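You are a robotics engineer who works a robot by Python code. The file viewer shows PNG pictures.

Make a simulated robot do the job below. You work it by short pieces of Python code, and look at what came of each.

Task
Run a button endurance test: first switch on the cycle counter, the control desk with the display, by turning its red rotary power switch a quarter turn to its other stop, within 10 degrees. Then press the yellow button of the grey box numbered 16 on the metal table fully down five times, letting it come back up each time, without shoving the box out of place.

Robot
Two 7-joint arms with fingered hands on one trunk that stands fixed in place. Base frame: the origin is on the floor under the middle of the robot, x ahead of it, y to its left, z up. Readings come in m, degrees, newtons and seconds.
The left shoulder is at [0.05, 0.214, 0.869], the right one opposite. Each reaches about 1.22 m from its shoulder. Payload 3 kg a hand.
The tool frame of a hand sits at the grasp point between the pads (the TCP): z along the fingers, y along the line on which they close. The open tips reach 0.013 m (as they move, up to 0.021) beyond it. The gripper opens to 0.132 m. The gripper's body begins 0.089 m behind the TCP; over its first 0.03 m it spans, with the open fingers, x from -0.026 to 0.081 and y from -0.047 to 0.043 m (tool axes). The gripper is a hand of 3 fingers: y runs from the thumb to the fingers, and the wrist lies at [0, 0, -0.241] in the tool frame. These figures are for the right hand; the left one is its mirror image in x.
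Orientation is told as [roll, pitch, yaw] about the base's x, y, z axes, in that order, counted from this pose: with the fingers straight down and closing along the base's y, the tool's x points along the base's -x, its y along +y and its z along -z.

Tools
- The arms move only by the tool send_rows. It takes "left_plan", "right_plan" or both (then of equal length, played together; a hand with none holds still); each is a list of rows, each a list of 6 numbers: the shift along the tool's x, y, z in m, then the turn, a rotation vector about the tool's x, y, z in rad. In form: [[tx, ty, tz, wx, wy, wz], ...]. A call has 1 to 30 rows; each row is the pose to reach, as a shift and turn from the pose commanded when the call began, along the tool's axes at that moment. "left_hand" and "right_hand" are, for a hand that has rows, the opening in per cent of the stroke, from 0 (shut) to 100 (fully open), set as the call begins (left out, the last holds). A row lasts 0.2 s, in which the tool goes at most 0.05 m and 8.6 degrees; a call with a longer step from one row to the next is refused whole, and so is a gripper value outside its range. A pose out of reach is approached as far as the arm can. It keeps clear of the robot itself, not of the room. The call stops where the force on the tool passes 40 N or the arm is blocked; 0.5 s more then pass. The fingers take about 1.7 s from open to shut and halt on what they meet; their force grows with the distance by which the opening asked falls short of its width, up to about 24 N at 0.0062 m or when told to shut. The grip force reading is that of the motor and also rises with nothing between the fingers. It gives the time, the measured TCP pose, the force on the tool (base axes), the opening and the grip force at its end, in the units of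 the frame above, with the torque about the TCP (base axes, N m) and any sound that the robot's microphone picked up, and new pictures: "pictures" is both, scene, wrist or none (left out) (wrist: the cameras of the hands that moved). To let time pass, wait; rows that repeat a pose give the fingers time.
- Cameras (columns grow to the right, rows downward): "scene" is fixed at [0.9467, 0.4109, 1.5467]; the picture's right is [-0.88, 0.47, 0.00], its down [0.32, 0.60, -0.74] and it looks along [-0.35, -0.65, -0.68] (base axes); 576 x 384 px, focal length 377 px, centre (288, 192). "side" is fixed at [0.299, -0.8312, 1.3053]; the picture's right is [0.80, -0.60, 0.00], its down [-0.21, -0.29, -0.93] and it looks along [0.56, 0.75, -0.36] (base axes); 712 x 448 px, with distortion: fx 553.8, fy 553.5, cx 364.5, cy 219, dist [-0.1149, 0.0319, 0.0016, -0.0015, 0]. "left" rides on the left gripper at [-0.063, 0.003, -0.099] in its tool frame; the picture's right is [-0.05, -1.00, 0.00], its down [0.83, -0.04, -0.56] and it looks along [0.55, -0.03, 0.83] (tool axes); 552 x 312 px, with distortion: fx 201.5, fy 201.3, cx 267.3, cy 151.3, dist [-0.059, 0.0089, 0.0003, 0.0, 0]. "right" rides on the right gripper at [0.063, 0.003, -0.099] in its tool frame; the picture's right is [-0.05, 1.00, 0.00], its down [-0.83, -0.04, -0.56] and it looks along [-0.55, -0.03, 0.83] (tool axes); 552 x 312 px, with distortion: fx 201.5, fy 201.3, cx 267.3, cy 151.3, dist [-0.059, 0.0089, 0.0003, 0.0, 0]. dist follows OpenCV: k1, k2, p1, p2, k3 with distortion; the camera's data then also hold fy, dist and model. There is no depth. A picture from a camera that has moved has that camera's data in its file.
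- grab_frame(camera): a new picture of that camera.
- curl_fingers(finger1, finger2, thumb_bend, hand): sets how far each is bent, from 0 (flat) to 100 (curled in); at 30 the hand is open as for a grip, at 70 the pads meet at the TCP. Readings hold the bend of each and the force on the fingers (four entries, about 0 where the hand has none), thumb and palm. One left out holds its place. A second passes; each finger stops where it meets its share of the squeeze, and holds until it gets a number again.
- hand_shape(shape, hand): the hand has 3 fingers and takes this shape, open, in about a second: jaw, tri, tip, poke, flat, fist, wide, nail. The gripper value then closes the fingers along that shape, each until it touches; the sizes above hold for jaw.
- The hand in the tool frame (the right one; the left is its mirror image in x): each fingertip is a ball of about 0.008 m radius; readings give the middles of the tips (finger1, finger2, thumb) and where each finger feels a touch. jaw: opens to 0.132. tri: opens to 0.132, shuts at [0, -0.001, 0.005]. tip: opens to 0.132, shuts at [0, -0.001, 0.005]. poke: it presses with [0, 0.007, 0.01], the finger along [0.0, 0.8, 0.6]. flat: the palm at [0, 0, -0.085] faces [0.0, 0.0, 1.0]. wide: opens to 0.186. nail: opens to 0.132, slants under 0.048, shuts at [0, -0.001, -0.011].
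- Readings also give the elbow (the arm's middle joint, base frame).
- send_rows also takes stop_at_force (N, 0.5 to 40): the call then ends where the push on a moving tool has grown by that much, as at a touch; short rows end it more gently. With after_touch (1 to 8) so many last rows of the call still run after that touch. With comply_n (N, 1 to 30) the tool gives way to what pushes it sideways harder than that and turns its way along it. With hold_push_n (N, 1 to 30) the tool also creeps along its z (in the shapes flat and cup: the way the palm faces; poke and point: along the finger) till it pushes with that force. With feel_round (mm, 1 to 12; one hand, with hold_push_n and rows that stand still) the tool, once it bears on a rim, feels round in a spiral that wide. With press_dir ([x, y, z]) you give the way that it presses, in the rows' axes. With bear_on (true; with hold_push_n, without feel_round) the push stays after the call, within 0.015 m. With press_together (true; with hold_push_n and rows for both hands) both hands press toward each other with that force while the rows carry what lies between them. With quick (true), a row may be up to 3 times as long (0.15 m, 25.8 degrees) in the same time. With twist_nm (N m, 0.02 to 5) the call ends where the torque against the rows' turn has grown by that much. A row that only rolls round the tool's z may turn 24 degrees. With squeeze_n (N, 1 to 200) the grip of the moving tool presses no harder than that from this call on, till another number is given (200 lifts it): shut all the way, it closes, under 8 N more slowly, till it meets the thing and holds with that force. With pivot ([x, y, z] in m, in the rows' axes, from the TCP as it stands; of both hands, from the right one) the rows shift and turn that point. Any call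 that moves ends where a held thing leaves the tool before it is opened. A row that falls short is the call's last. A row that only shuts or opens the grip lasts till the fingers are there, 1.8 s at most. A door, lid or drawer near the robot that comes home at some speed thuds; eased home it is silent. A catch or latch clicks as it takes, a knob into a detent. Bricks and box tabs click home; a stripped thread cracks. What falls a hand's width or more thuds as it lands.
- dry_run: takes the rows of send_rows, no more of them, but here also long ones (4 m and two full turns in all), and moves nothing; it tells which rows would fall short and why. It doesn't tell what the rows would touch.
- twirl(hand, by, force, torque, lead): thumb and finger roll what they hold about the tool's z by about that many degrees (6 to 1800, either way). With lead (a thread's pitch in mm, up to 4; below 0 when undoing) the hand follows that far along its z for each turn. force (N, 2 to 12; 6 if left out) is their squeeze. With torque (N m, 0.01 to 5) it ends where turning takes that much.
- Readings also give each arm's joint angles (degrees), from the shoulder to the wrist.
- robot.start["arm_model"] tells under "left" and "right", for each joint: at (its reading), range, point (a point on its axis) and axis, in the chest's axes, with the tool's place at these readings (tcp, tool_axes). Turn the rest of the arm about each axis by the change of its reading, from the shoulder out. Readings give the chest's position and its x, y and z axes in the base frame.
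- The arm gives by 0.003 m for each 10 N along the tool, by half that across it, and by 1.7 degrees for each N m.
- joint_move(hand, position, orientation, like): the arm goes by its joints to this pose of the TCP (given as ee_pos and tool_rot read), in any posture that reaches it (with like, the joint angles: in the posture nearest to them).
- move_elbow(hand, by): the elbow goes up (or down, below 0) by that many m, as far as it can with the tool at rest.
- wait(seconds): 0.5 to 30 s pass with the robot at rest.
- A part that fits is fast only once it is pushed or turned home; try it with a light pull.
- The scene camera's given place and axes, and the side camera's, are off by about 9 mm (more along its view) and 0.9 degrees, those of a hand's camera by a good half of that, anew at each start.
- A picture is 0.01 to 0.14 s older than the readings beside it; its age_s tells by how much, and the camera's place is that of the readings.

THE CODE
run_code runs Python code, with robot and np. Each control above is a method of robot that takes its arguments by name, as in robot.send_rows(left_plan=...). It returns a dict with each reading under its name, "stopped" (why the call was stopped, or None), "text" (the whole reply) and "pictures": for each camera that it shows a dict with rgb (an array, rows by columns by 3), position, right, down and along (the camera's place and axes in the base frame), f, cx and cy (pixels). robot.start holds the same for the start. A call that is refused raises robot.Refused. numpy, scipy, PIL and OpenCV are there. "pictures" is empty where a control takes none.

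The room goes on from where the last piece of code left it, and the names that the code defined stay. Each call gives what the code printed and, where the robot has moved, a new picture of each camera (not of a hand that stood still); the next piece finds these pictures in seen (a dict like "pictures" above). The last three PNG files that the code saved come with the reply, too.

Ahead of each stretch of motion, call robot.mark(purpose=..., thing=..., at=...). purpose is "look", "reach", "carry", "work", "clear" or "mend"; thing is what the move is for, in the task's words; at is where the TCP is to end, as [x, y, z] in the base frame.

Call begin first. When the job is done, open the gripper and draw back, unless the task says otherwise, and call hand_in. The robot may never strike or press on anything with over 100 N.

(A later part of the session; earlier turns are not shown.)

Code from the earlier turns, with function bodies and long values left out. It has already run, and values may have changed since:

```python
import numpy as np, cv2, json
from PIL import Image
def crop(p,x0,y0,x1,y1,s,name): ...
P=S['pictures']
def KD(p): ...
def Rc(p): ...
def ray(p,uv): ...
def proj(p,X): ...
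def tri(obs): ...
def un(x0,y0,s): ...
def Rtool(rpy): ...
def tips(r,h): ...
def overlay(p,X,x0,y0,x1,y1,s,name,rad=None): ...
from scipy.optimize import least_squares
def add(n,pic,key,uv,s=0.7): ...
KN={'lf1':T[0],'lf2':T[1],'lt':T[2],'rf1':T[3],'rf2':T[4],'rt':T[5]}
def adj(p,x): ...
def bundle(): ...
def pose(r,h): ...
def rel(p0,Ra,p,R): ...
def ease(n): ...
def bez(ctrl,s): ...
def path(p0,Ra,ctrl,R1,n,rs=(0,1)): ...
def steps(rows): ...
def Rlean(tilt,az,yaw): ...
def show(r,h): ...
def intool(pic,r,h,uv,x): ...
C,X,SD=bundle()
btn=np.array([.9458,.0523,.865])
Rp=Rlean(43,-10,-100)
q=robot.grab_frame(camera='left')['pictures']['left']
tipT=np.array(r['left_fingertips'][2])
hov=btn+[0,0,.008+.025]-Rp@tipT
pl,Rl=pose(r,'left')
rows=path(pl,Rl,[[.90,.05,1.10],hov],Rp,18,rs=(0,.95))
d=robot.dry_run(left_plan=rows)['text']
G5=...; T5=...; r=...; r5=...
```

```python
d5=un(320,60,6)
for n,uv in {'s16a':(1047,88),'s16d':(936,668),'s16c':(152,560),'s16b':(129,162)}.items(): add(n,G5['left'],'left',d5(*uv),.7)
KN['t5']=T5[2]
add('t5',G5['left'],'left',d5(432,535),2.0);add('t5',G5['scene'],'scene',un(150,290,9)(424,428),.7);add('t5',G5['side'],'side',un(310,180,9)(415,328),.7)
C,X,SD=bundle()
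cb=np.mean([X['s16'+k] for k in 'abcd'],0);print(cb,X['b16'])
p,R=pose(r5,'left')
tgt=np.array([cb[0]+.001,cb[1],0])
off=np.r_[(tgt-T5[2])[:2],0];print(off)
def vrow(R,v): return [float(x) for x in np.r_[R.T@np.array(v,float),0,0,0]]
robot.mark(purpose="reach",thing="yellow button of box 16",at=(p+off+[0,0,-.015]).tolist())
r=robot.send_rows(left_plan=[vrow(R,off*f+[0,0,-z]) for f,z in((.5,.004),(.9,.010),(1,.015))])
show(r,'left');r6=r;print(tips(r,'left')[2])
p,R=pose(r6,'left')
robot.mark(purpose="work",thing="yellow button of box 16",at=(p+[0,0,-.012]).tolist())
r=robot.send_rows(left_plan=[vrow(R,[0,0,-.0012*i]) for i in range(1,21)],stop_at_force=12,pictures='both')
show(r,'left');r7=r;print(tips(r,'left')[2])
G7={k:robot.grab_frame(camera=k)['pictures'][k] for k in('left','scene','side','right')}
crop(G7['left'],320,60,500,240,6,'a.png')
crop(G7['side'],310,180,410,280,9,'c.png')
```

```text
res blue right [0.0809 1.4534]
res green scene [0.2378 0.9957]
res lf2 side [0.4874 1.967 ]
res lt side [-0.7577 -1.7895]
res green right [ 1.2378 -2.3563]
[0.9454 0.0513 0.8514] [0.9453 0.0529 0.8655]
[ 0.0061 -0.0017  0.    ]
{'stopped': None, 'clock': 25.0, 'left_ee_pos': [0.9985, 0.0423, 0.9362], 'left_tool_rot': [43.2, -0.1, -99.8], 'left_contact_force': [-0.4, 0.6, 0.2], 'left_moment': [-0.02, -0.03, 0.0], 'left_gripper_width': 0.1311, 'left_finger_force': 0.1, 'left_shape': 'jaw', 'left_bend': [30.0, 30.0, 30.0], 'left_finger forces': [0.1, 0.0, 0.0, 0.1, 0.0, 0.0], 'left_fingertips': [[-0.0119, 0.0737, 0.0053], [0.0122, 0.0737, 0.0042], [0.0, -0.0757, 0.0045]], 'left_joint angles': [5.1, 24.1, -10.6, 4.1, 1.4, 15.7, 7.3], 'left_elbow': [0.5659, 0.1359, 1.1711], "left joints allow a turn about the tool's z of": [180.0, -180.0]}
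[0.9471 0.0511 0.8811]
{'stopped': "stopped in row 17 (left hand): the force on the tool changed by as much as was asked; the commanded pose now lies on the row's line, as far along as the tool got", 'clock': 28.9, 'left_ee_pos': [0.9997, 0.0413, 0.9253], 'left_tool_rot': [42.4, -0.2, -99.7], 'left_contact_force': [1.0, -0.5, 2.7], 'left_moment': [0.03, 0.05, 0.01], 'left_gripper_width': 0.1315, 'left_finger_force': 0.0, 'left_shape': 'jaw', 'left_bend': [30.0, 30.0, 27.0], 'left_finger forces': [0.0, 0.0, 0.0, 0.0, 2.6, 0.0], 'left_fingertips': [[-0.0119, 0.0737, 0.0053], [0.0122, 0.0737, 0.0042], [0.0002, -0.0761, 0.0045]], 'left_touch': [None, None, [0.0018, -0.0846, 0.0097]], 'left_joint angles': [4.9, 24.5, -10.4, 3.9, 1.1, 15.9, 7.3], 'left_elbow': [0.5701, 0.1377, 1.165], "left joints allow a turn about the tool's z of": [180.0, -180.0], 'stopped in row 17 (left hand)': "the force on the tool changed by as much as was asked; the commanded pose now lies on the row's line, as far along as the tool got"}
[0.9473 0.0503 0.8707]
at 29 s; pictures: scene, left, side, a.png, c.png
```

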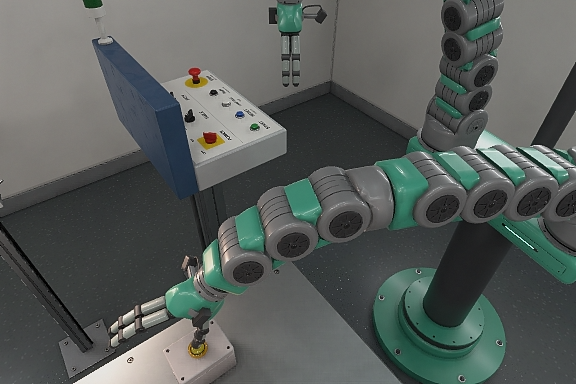

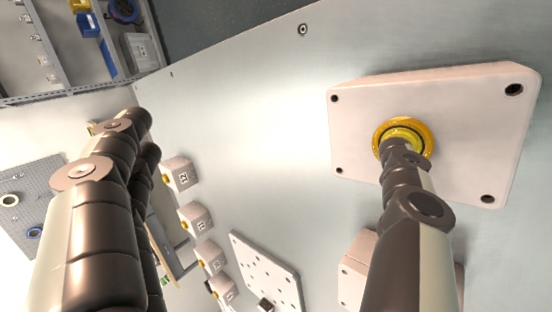

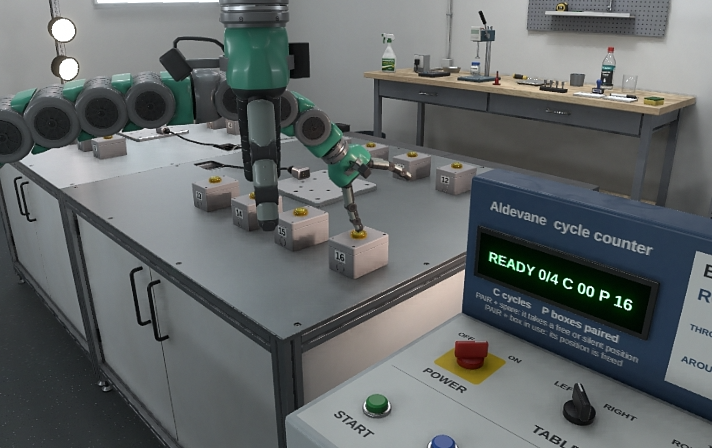

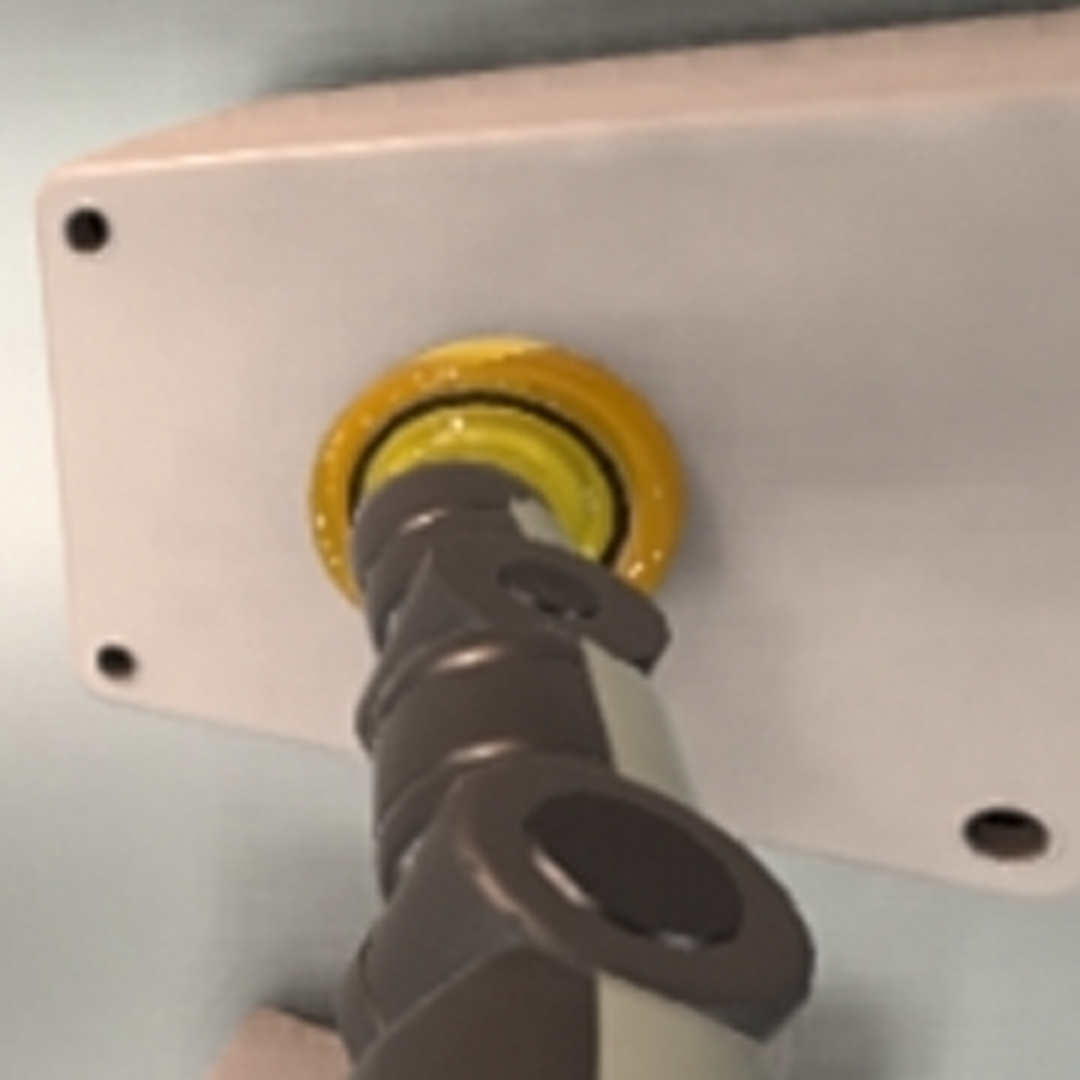

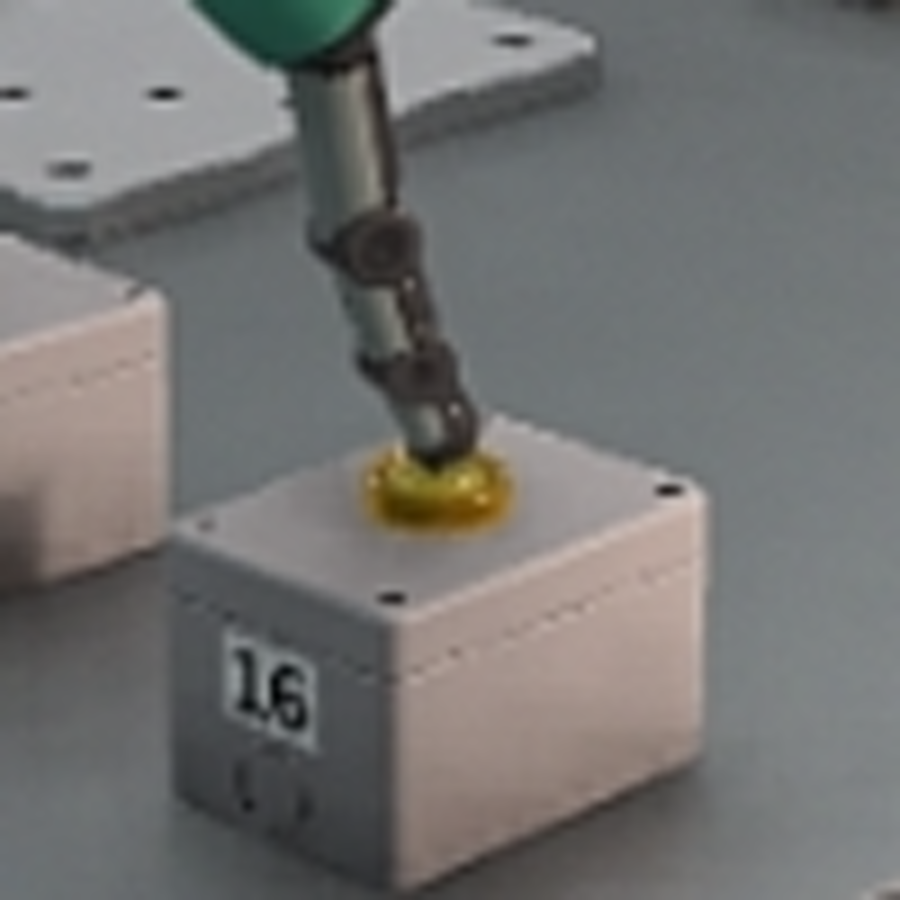

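```python
print(r7['text'])
def blob(pic,uv,rad=6):
    im=pic['rgb'].astype(float).mean(2);u,v=map(int,np.round(uv))
    w=im[v-rad:v+rad+1,u-rad:u+rad+1];t=np.clip((np.percentile(w,90)*.8-w),0,np.percentile(w,90)*.3)
    yy,xx=np.mgrid[v-rad:v+rad+1,u-rad:u+rad+1];return np.array([(t*xx).sum(),(t*yy).sum()])/t.sum()
SC=np.array([X['s16'+k] for k in 'abcd'])
def boxcam(pic,guess=None):
    pa=adj(pic,C['left'])
    uv=proj(pa,SC) if guess is None else np.array(guess,float)
    for _ in range(2): uv=np.array([blob(pic,u,rd) for u,rd in zip(uv,(10,6,6,9))])
    s=least_squares(lambda x:np.r_[(proj(adj(pa,x),SC)-uv).ravel()/.3,x[:3]/.004,x[3:]/.01],np.zeros(6))
    return adj(pa,s.x),s.x,uv
def rect(cam,z,half=.024,n=600):
    g=np.linspace(-half,half,n);xx,yy=np.meshgrid(g,g)
    W=np.c_[cb[0]-xx.ravel(),cb[1]+yy.ravel(),np.full(n*n,z)]
    uv=proj(cam,W).astype(np.float32).reshape(n,n,2)
    return cv2.remap(cam['rgb'],uv[...,0],uv[...,1],cv2.INTER_CUBIC)
c5,x5,u5=boxcam(G5['left']);c7,x7,u7=boxcam(G7['left']);print(x5,x7,c5['position']-cb,c7['position']-cb)
Image.fromarray(np.hstack([rect(c5,.859),rect(c7,.859)])).save('a.png')
def avg(cam,n=8): return np.mean([robot.grab_frame(camera=cam)['pictures'][cam]['rgb'].astype(float) for _ in range(n)],0)
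def z(im,x0,y0,x1,y1,s): return cv2.resize(np.clip(im[y0:y1,x0:x1],0,255).astype(np.uint8),None,fx=s,fy=s,interpolation=cv2.INTER_CUBIC)
Image.fromarray(np.hstack([z(G5['side']['rgb'],345,220,373,245,20),z(G7['side']['rgb'],345,220,373,245,20)])).save('b.png')
Image.fromarray(np.hstack([z(G5['right']['rgb'],485,130,515,158,20),z(G7['right']['rgb'],485,130,515,158,20)])).save('c.png')
```

```text
clock: 28.9
left_ee_pos: [0.9997, 0.0413, 0.9253]
left_tool_rot: [42.4, -0.2, -99.7]
left_contact_force: [1.0, -0.5, 2.7]
left_moment: [0.03, 0.05, 0.01]
left_gripper_width: 0.1315
left_finger_force: 0.0
left_shape: jaw
left_bend: [30.0, 30.0, 27.0]
left_finger forces: [0.0, 0.0, 0.0, 0.0, 2.6, 0.0]
left_fingertips: [[-0.0119, 0.0737, 0.0053], [0.0122, 0.0737, 0.0042], [0.0002, -0.0761, 0.0045]]
left_touch: [-, -, [0.0018, -0.0846, 0.0097]]
left_joint angles: [4.9, 24.5, -10.4, 3.9, 1.1, 15.9, 7.3]
left_elbow: [0.5701, 0.1377, 1.165]
right_ee_pos: [0.527, -0.3702, 1.1404]
right_tool_rot: [-0.3, -0.1, -25.1]
right_contact_force: [0.4, -0.1, 0.1]
right_moment: [-0.02, 0.01, 0.0]
right_gripper_width: 0.1303
right_finger_force: 0.1
right_shape: jaw
right_bend: [30.0, 30.0, 31.0]
right_finger forces: [0.0, 0.0, 0.0, 0.0, 0.0, 0.1]
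right_fingertips: [[0.0116, 0.0743, 0.0045], [-0.0119, 0.0736, 0.006], [0.0001, -0.0746, 0.0041]]
right_joint angles: [4.7, 5.1, 8.3, 16.6, -16.4, 32.5, -76.4]
right_elbow: [0.2859, -0.3179, 1.4591]
left joints allow a turn about the tool's z of: [180.0, -180.0]
chest position: [0.0002, 0.0004, 0.9536]
chest axes: [[1.0, 0.0, 0.0], [0.0, 1.0, 0.0], [0.0, 0.0, 1.0]]
stopped in row 17 (left hand): the force on the tool changed by as much as was asked; the commanded pose now lies on the row's line, as far along as the tool got
[ 0.0008 -0.0003 -0.0004 -0.0028 -0.0048 -0.0016] [ 0.0014 -0.0014 -0.0009 -0.0017 -0.0034 -0.002 ] [-0.0265 -0.0568  0.171 ] [-0.0182 -0.0602  0.1461]
at 29 s; pictures: a.png, b.png, c.png
```

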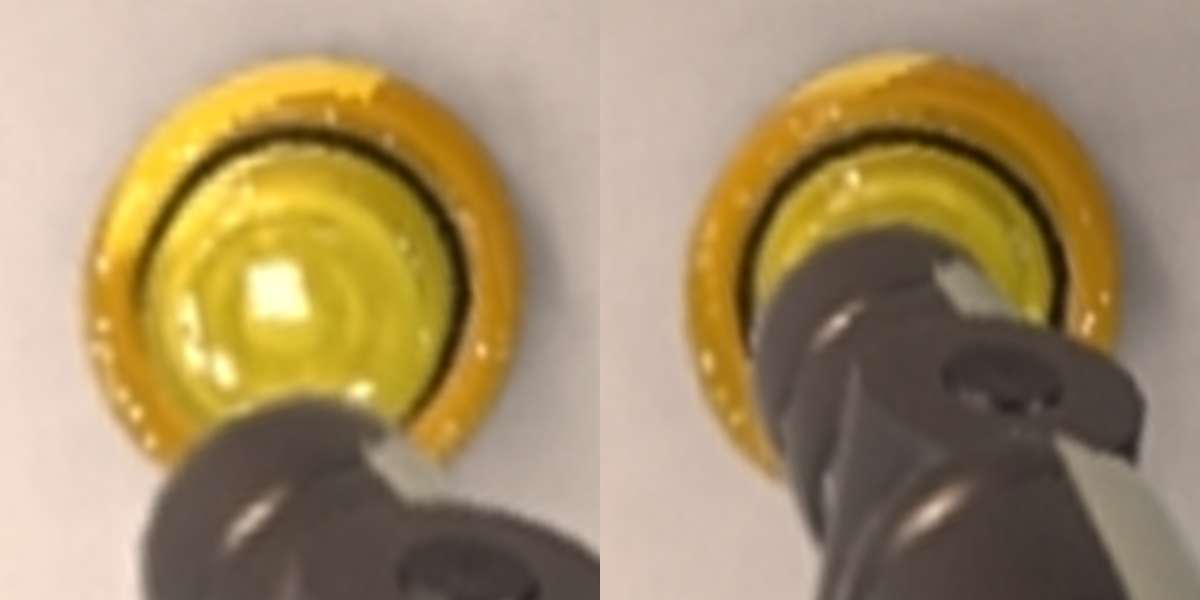

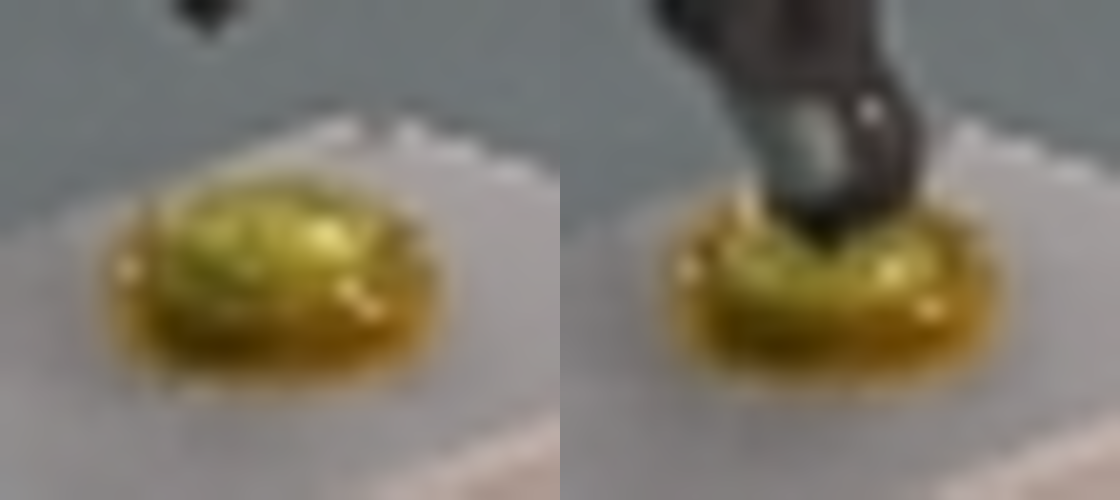

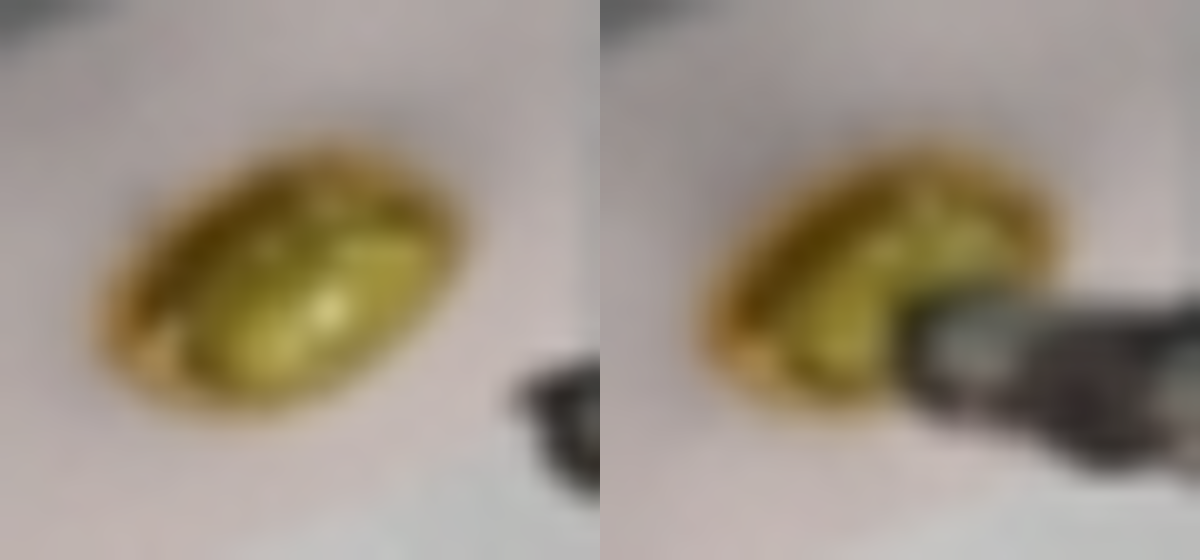

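```python
p6,R6=pose(r6,'left')
robot.mark(purpose="work",thing="yellow button of box 16",at=(p6+[0,0,.001]).tolist())
r=robot.send_rows(left_plan=[vrow(R6,[0,0,z_]) for z_ in(.005,.012)])
def brief(r): print(r['clock'],r['stopped'],'tcp',r['left_ee_pos'],r['left_tool_rot'],'F',r['left_contact_force'],r.get('left_mean force'),'thumbF',r['left_finger forces'][4],'tip',tips(r,'left')[2],r.get('heard'))
brief(r);r8=r
def snap(): return {k:robot.grab_frame(camera=k)['pictures'][k] for k in('left','side')}
G8=snap()
c8,x8,u8=boxcam(G8['left'])
Image.fromarray(np.hstack([rect(c5,.859,n=400),rect(c7,.859,n=400),rect(c8,.859,n=400)])).save('a.png')
Image.fromarray(np.hstack([z(G['side']['rgb'],345,220,373,245,15) for G in(G5,G7,G8)])).save('b.png')
```

```text
29.8 None tcp [0.998, 0.0428, 0.9359] [43.0, 0.1, -99.9] F [0.8, 0.4, 0.1] None thumbF 0.0 tip [0.9462 0.0521 0.8807] None
at 30 s; pictures: scene, left, side, a.png, b.png
```

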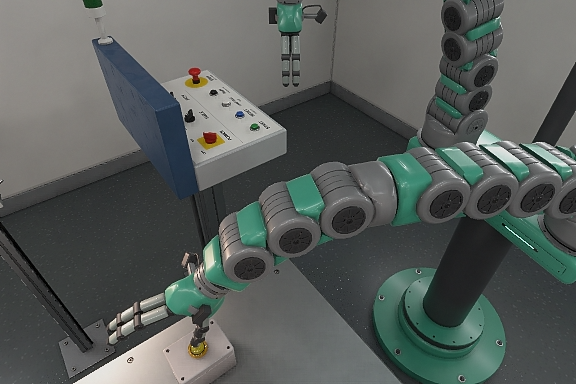

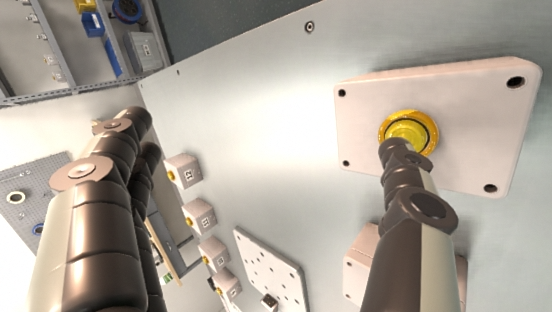

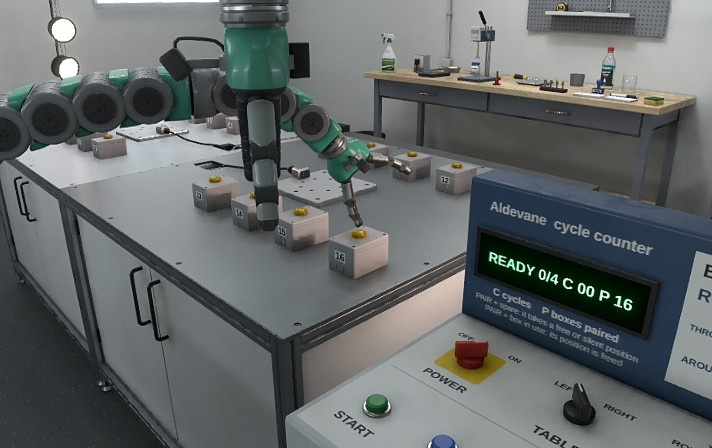

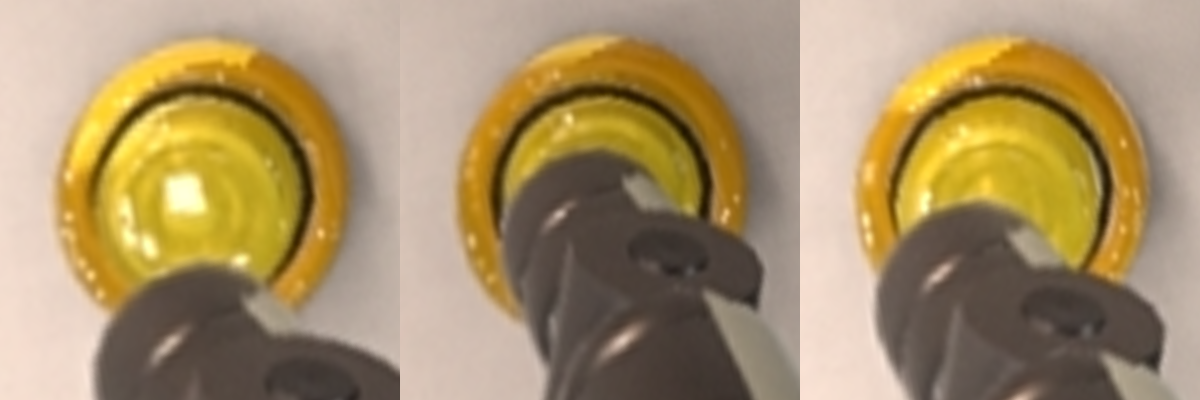

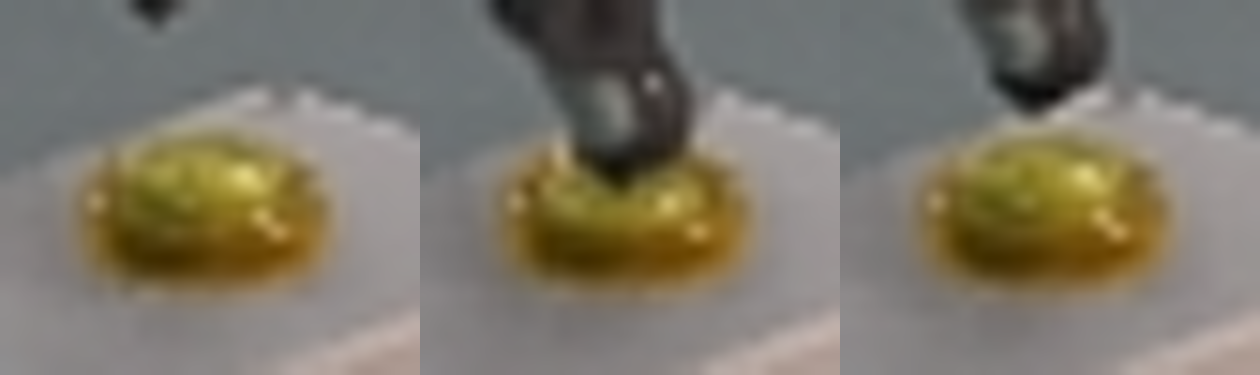

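```python
p8,R8=pose(r8,'left')
D=.017
LOG=[]
def press():
    robot.mark(purpose="work",thing="yellow button of box 16",at=(p8+[0,0,-.011]).tolist())
    r=robot.send_rows(left_plan=[vrow(R8,[0,0,-D*f]) for f in(.3,.6,.85,1)])
    brief(r);Gd=snap()
    ok=r['stopped'] is None and r['left_contact_force'][2]>6
    if not ok: LOG.append((r,Gd,None,None));return False
    robot.mark(purpose="work",thing="yellow button of box 16",at=p8.tolist())
    u=robot.send_rows(left_plan=[vrow(R8,[0,0,D*f]) for f in(.35,.75,1)])
    brief(u);LOG.append((r,Gd,u,snap()));return True
print(press())
Gs=[G5,G7]+[g for g in(LOG[-1][1],LOG[-1][3]) if g]
Image.fromarray(np.hstack([rect(boxcam(G['left'])[0],.859,n=320) for G in Gs])).save('a.png')
Image.fromarray(np.hstack([z(G['side']['rgb'],345,220,373,245,12) for G in Gs])).save('b.png')
```

```text
31.1 None tcp [0.9987, 0.043, 0.9238] [42.4, 0.2, -99.8] F [0.0, 0.9, 9.7] None thumbF 9.0 tip [0.949  0.052  0.8708] None
32.1 None tcp [0.9978, 0.0416, 0.935] [43.1, 0.1, -99.8] F [1.3, 0.3, 0.3] None thumbF 0.1 tip [0.9463 0.0504 0.8798] None
True
at 32 s; pictures: scene, side, a.png, b.png
```

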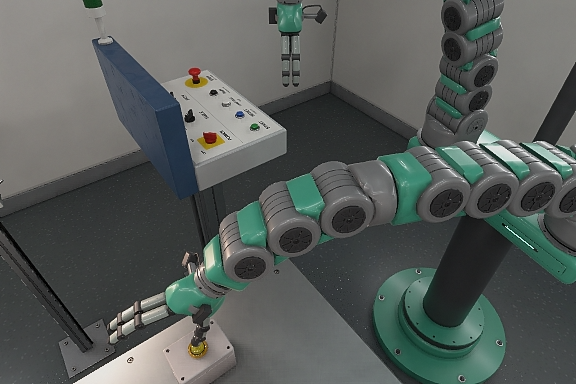

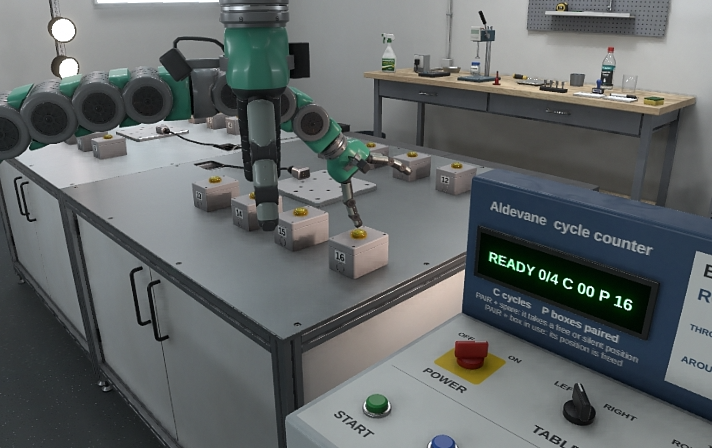

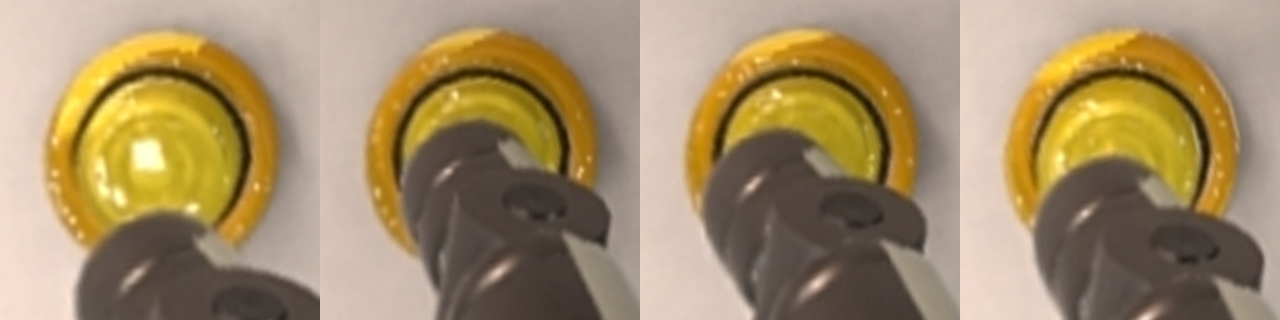

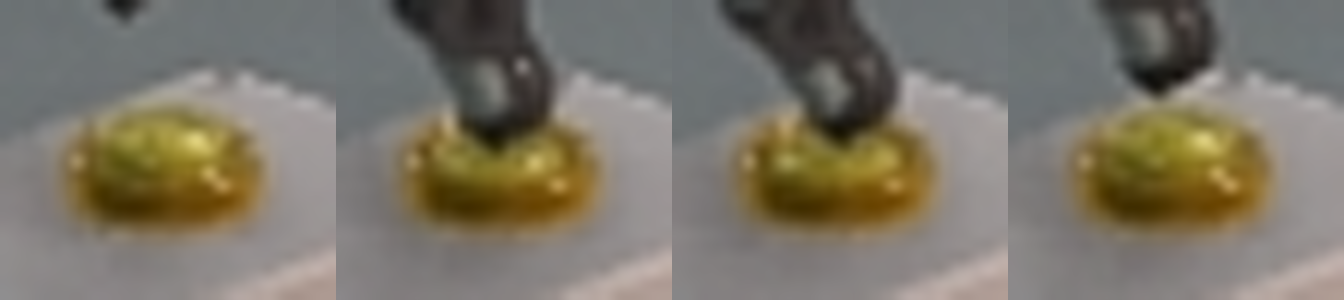

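```python
for i in range(3):
    if not press(): print('halt',i);break
print(len(LOG)+1,'presses')
rowsA=[np.hstack([z(L[k]['side']['rgb'],345,220,373,245,12) for L in LOG if L[k]]) for k in(1,3)]
if rowsA[0].shape==rowsA[1].shape:
    Image.fromarray(np.vstack(rowsA)).save('b.png')
    Image.fromarray(np.vstack([np.hstack([rect(boxcam(L[k]['left'])[0],.859,n=320) for L in LOG]) for k in(1,3)])).save('a.png')
```

```text
33.4 None tcp [1.0003, 0.0418, 0.9239] [42.4, 0.1, -99.8] F [-1.0, 0.5, 7.7] None thumbF 8.0 tip [0.949  0.0507 0.8709] None
34.4 None tcp [0.9979, 0.0421, 0.9356] [43.0, 0.1, -99.8] F [0.0, 0.0, -0.6] None thumbF 0.1 tip [0.9458 0.0512 0.8809] None
35.4 None tcp [0.9986, 0.0416, 0.9231] [42.5, 0.1, -99.8] F [-0.2, -0.5, 8.9] None thumbF 8.7 tip [0.9477 0.0501 0.8689] None
36.4 None tcp [0.9991, 0.0409, 0.9346] [43.0, 0.1, -99.7] F [0.3, 0.9, -0.9] None thumbF 0.0 tip [0.9469 0.0499 0.8798] None
37.7 None tcp [0.9979, 0.0421, 0.923] [42.4, 0.1, -99.8] F [-1.3, 0.3, 8.8] None thumbF 9.0 tip [0.9478 0.0506 0.8695] None
38.7 None tcp [0.9988, 0.042, 0.9358] [43.0, 0.2, -99.8] F [-0.4, 0.1, 0.4] None thumbF 0.0 tip [0.946  0.0516 0.8809] None
5 presses
at 39 s; pictures: scene, side, b.png, a.png
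```

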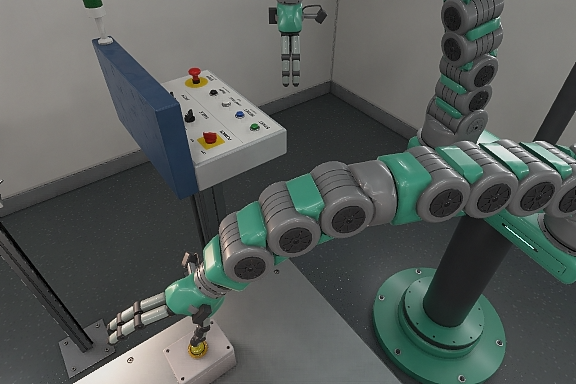

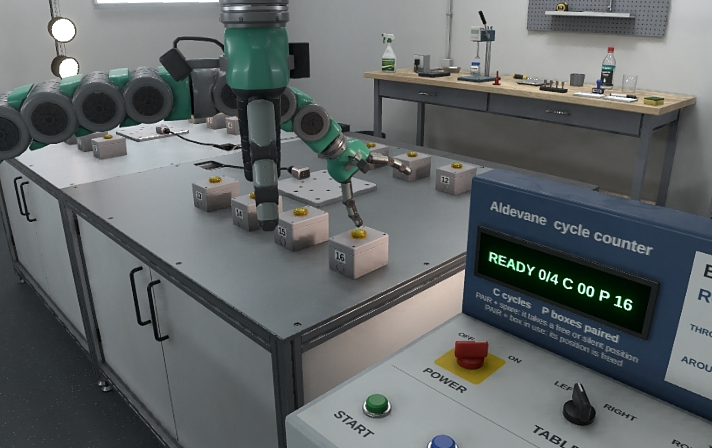

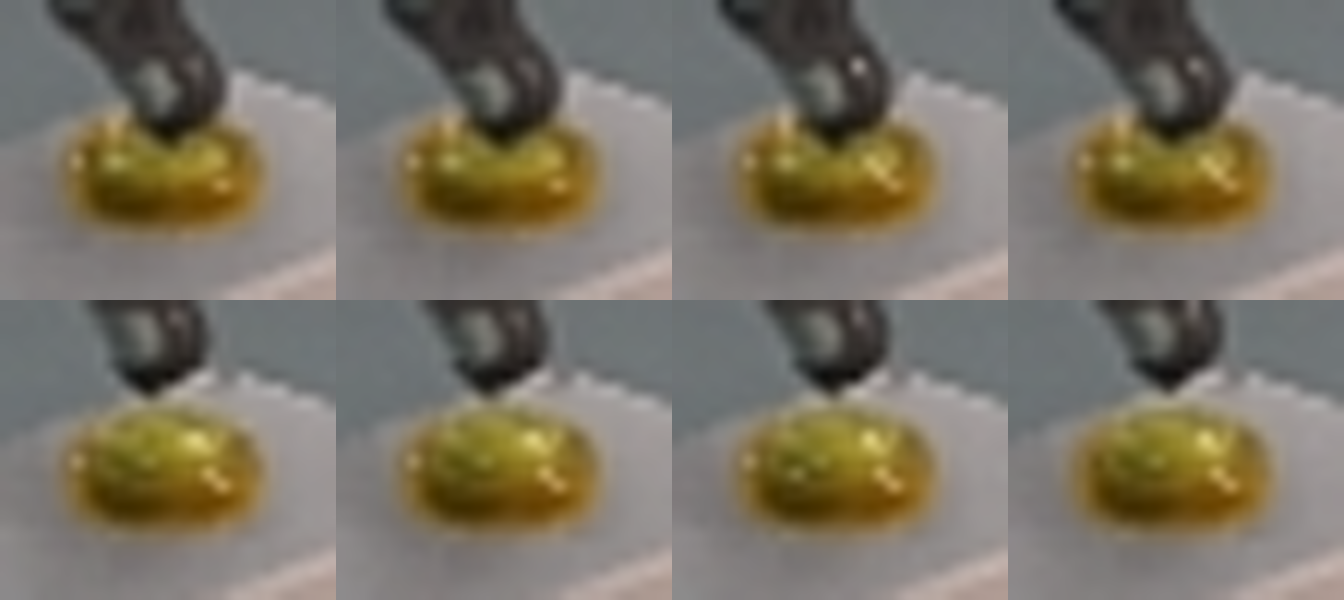

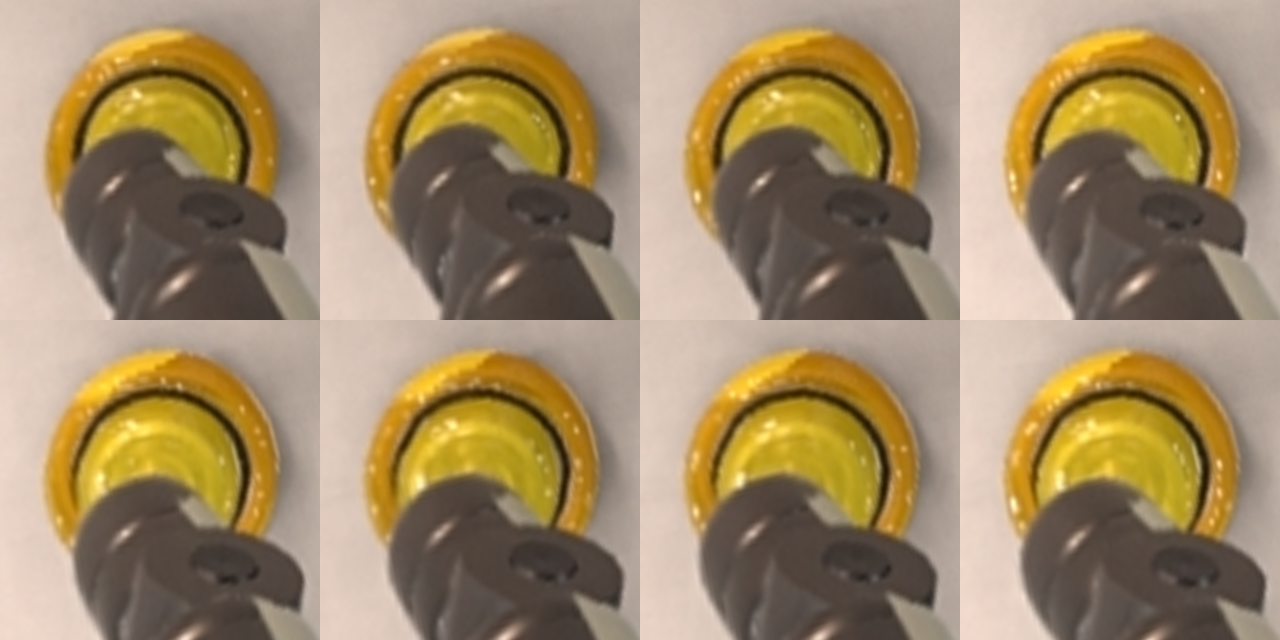

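```python
p,R=pose(LOG[-1][2],'left')
end=np.array([.82,.07,1.10])
rows=path(p,R,[p+[-.02,0,.10],end],Rlean(30,-10,-100),9)
print(steps(rows));d=robot.dry_run(left_plan=rows)['text'];print(d)
if d.startswith('every'):
    robot.mark(purpose="clear",thing="yellow button of box 16",at=end.tolist())
    r=robot.send_rows(left_plan=rows);brief(r)
F={k:robot.grab_frame(camera=k)['pictures'][k] for k in('scene','side','right')}
Image.fromarray(np.vstack([np.hstack([z(G['side']['rgb'],315,210,405,290,6) for G in(P,F)]),np.hstack([z(G['scene']['rgb'],155,304,245,384,6) for G in(P,F)])])).save('a.png')
# switch angle from the side camera: top edge of the bar, on the plane z of its top
bb=un(410,200,4);cs=adj(F['side'],C['side'])
def onz(cam,uv,zz): o,d=ray(cam,uv);return o+d*(zz-o[2])/d[2]
v=onz(cs,bb(311,568),.9474)-onz(cs,bb(182,568),.9474);v0=X['ptr']-X['tail']
print('bar now',np.degrees(np.arctan2(v[1],v[0])),'before',np.degrees(np.arctan2(v0[1],v0[0])))
crop(F['side'],410,200,712,420,4,'b.png')
Image.fromarray(z(F['right']['rgb'],150,195,350,312,6)[::-1,::-1]).save('c.png')
```

```text
(np.float64(0.04003011918049047), np.float64(2.013952169473264))
every row is in reach
left fingertips at the last pose, as now bent (base frame): [[0.884, 0.048, 1.132], [0.888, 0.071, 1.132], [0.758, 0.082, 1.058]]
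41.0 None tcp [0.8225, 0.0718, 1.1005] [30.4, -0.4, -100.0] F [-0.1, -0.2, 0.8] None thumbF 0.0 tip [0.7608 0.0826 1.0597] None
bar now -37.478592896982484 before 52.54382193815601
at 41 s; pictures: scene, left, side, a.png, b.png, c.png
```

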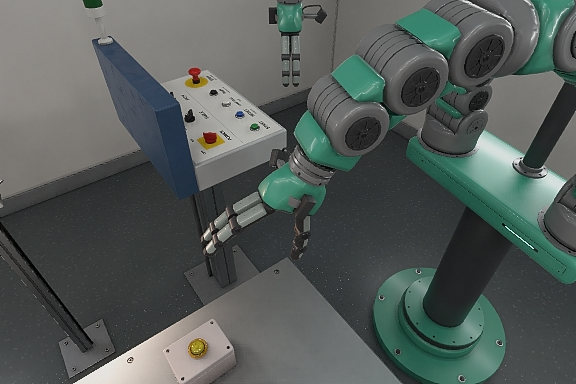

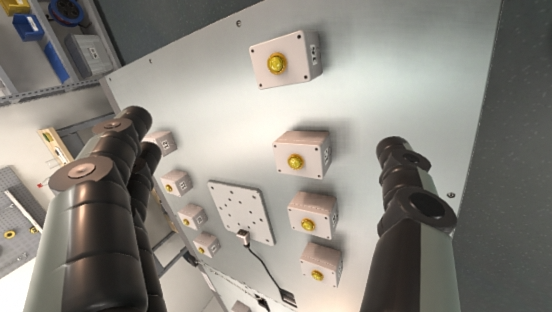

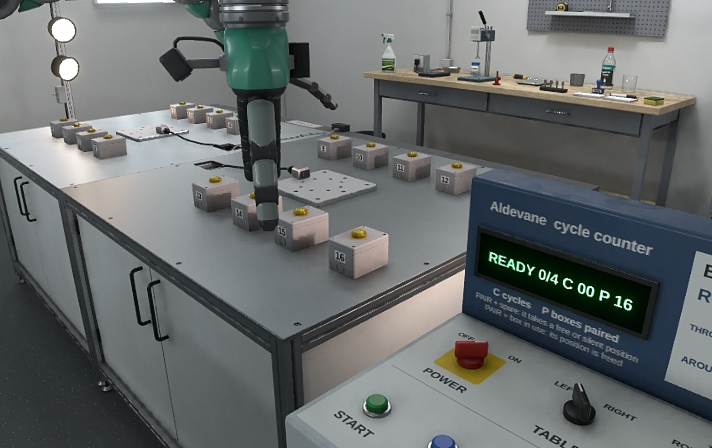

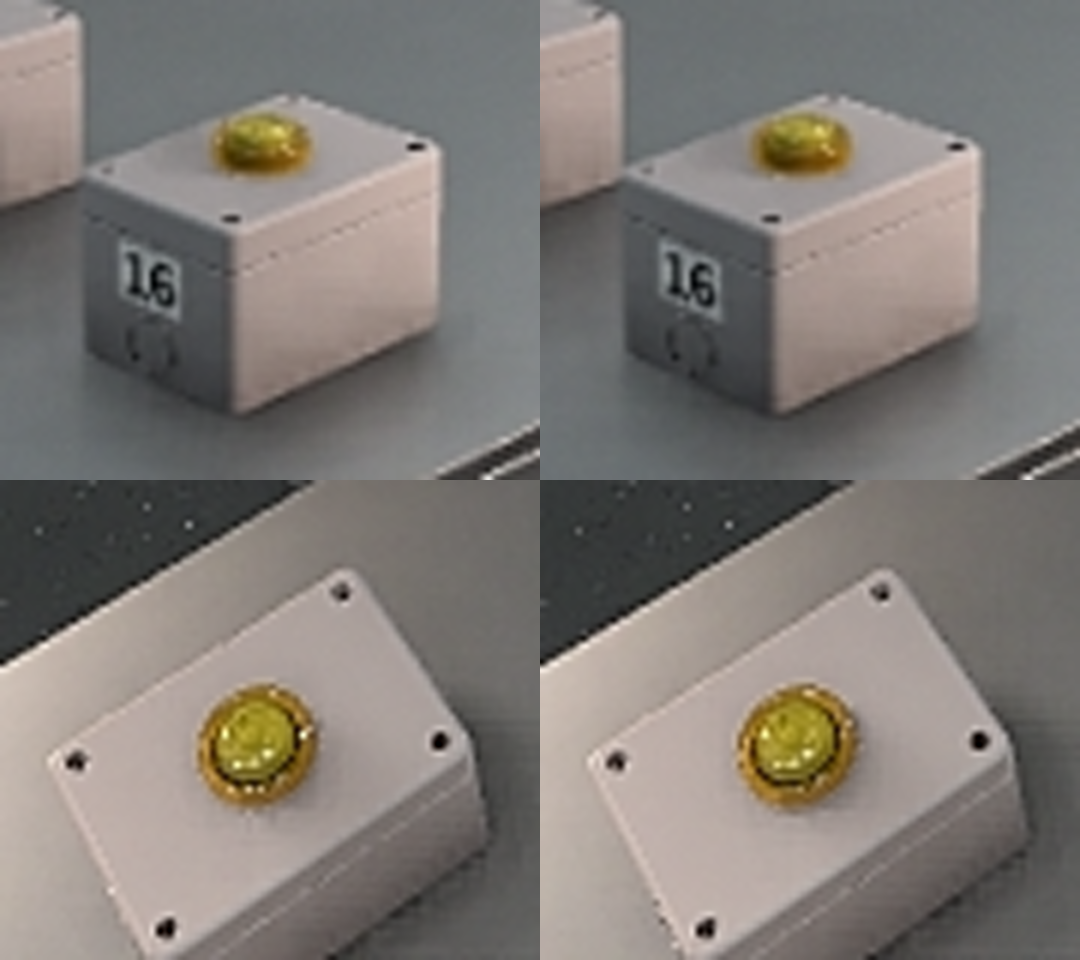

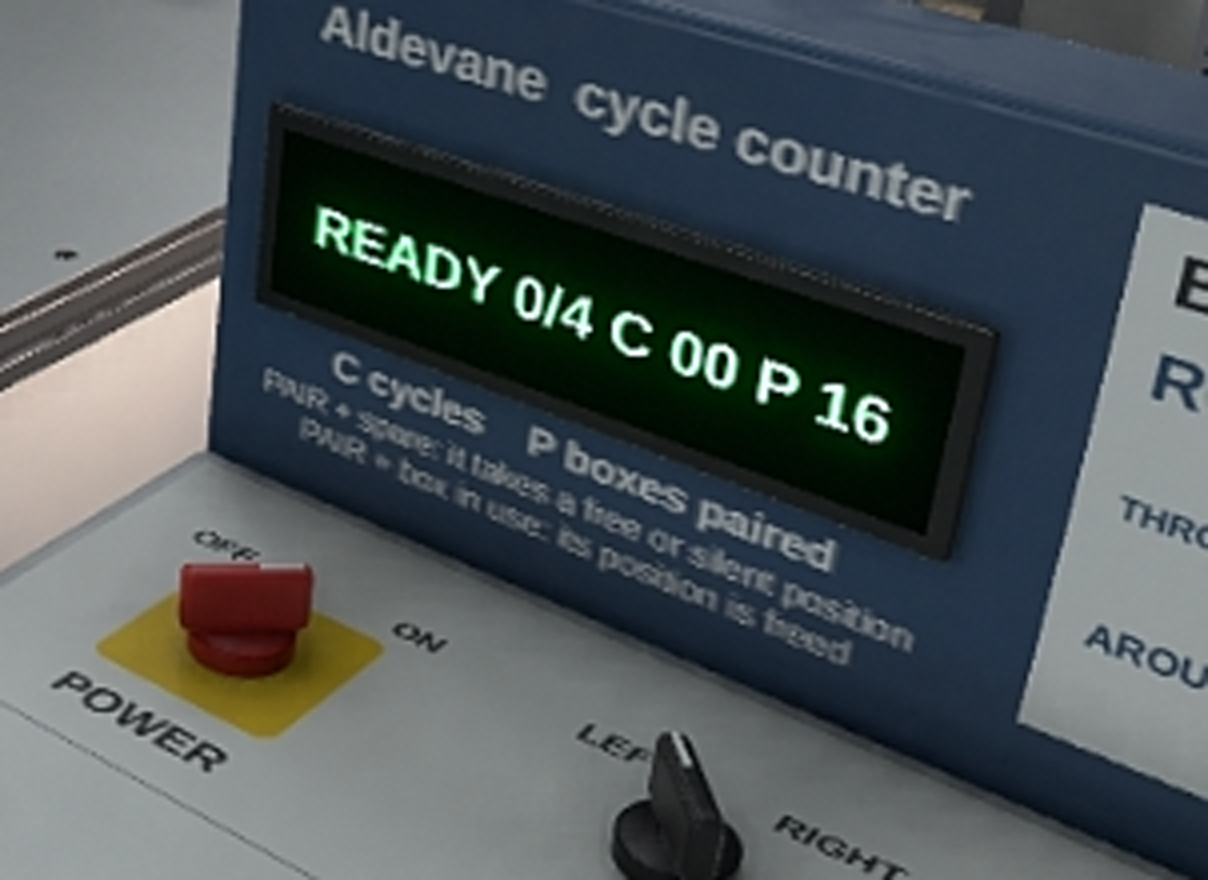

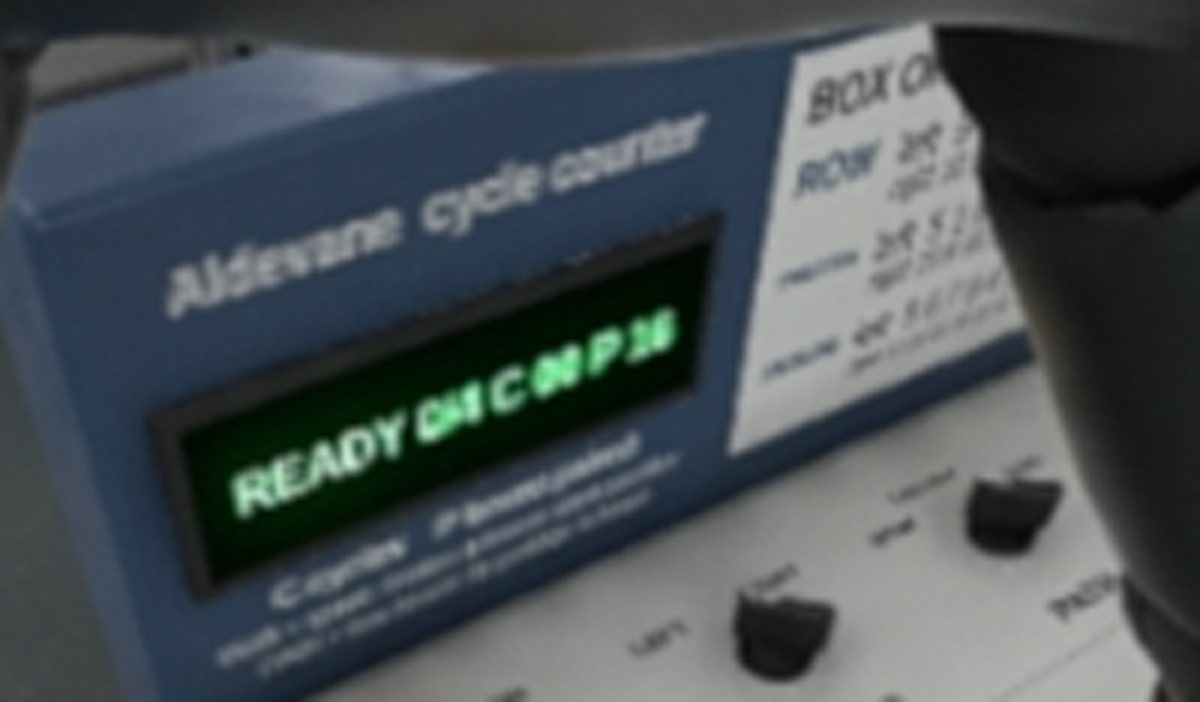

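Request:
hand_in()

```text
Handed in.
```

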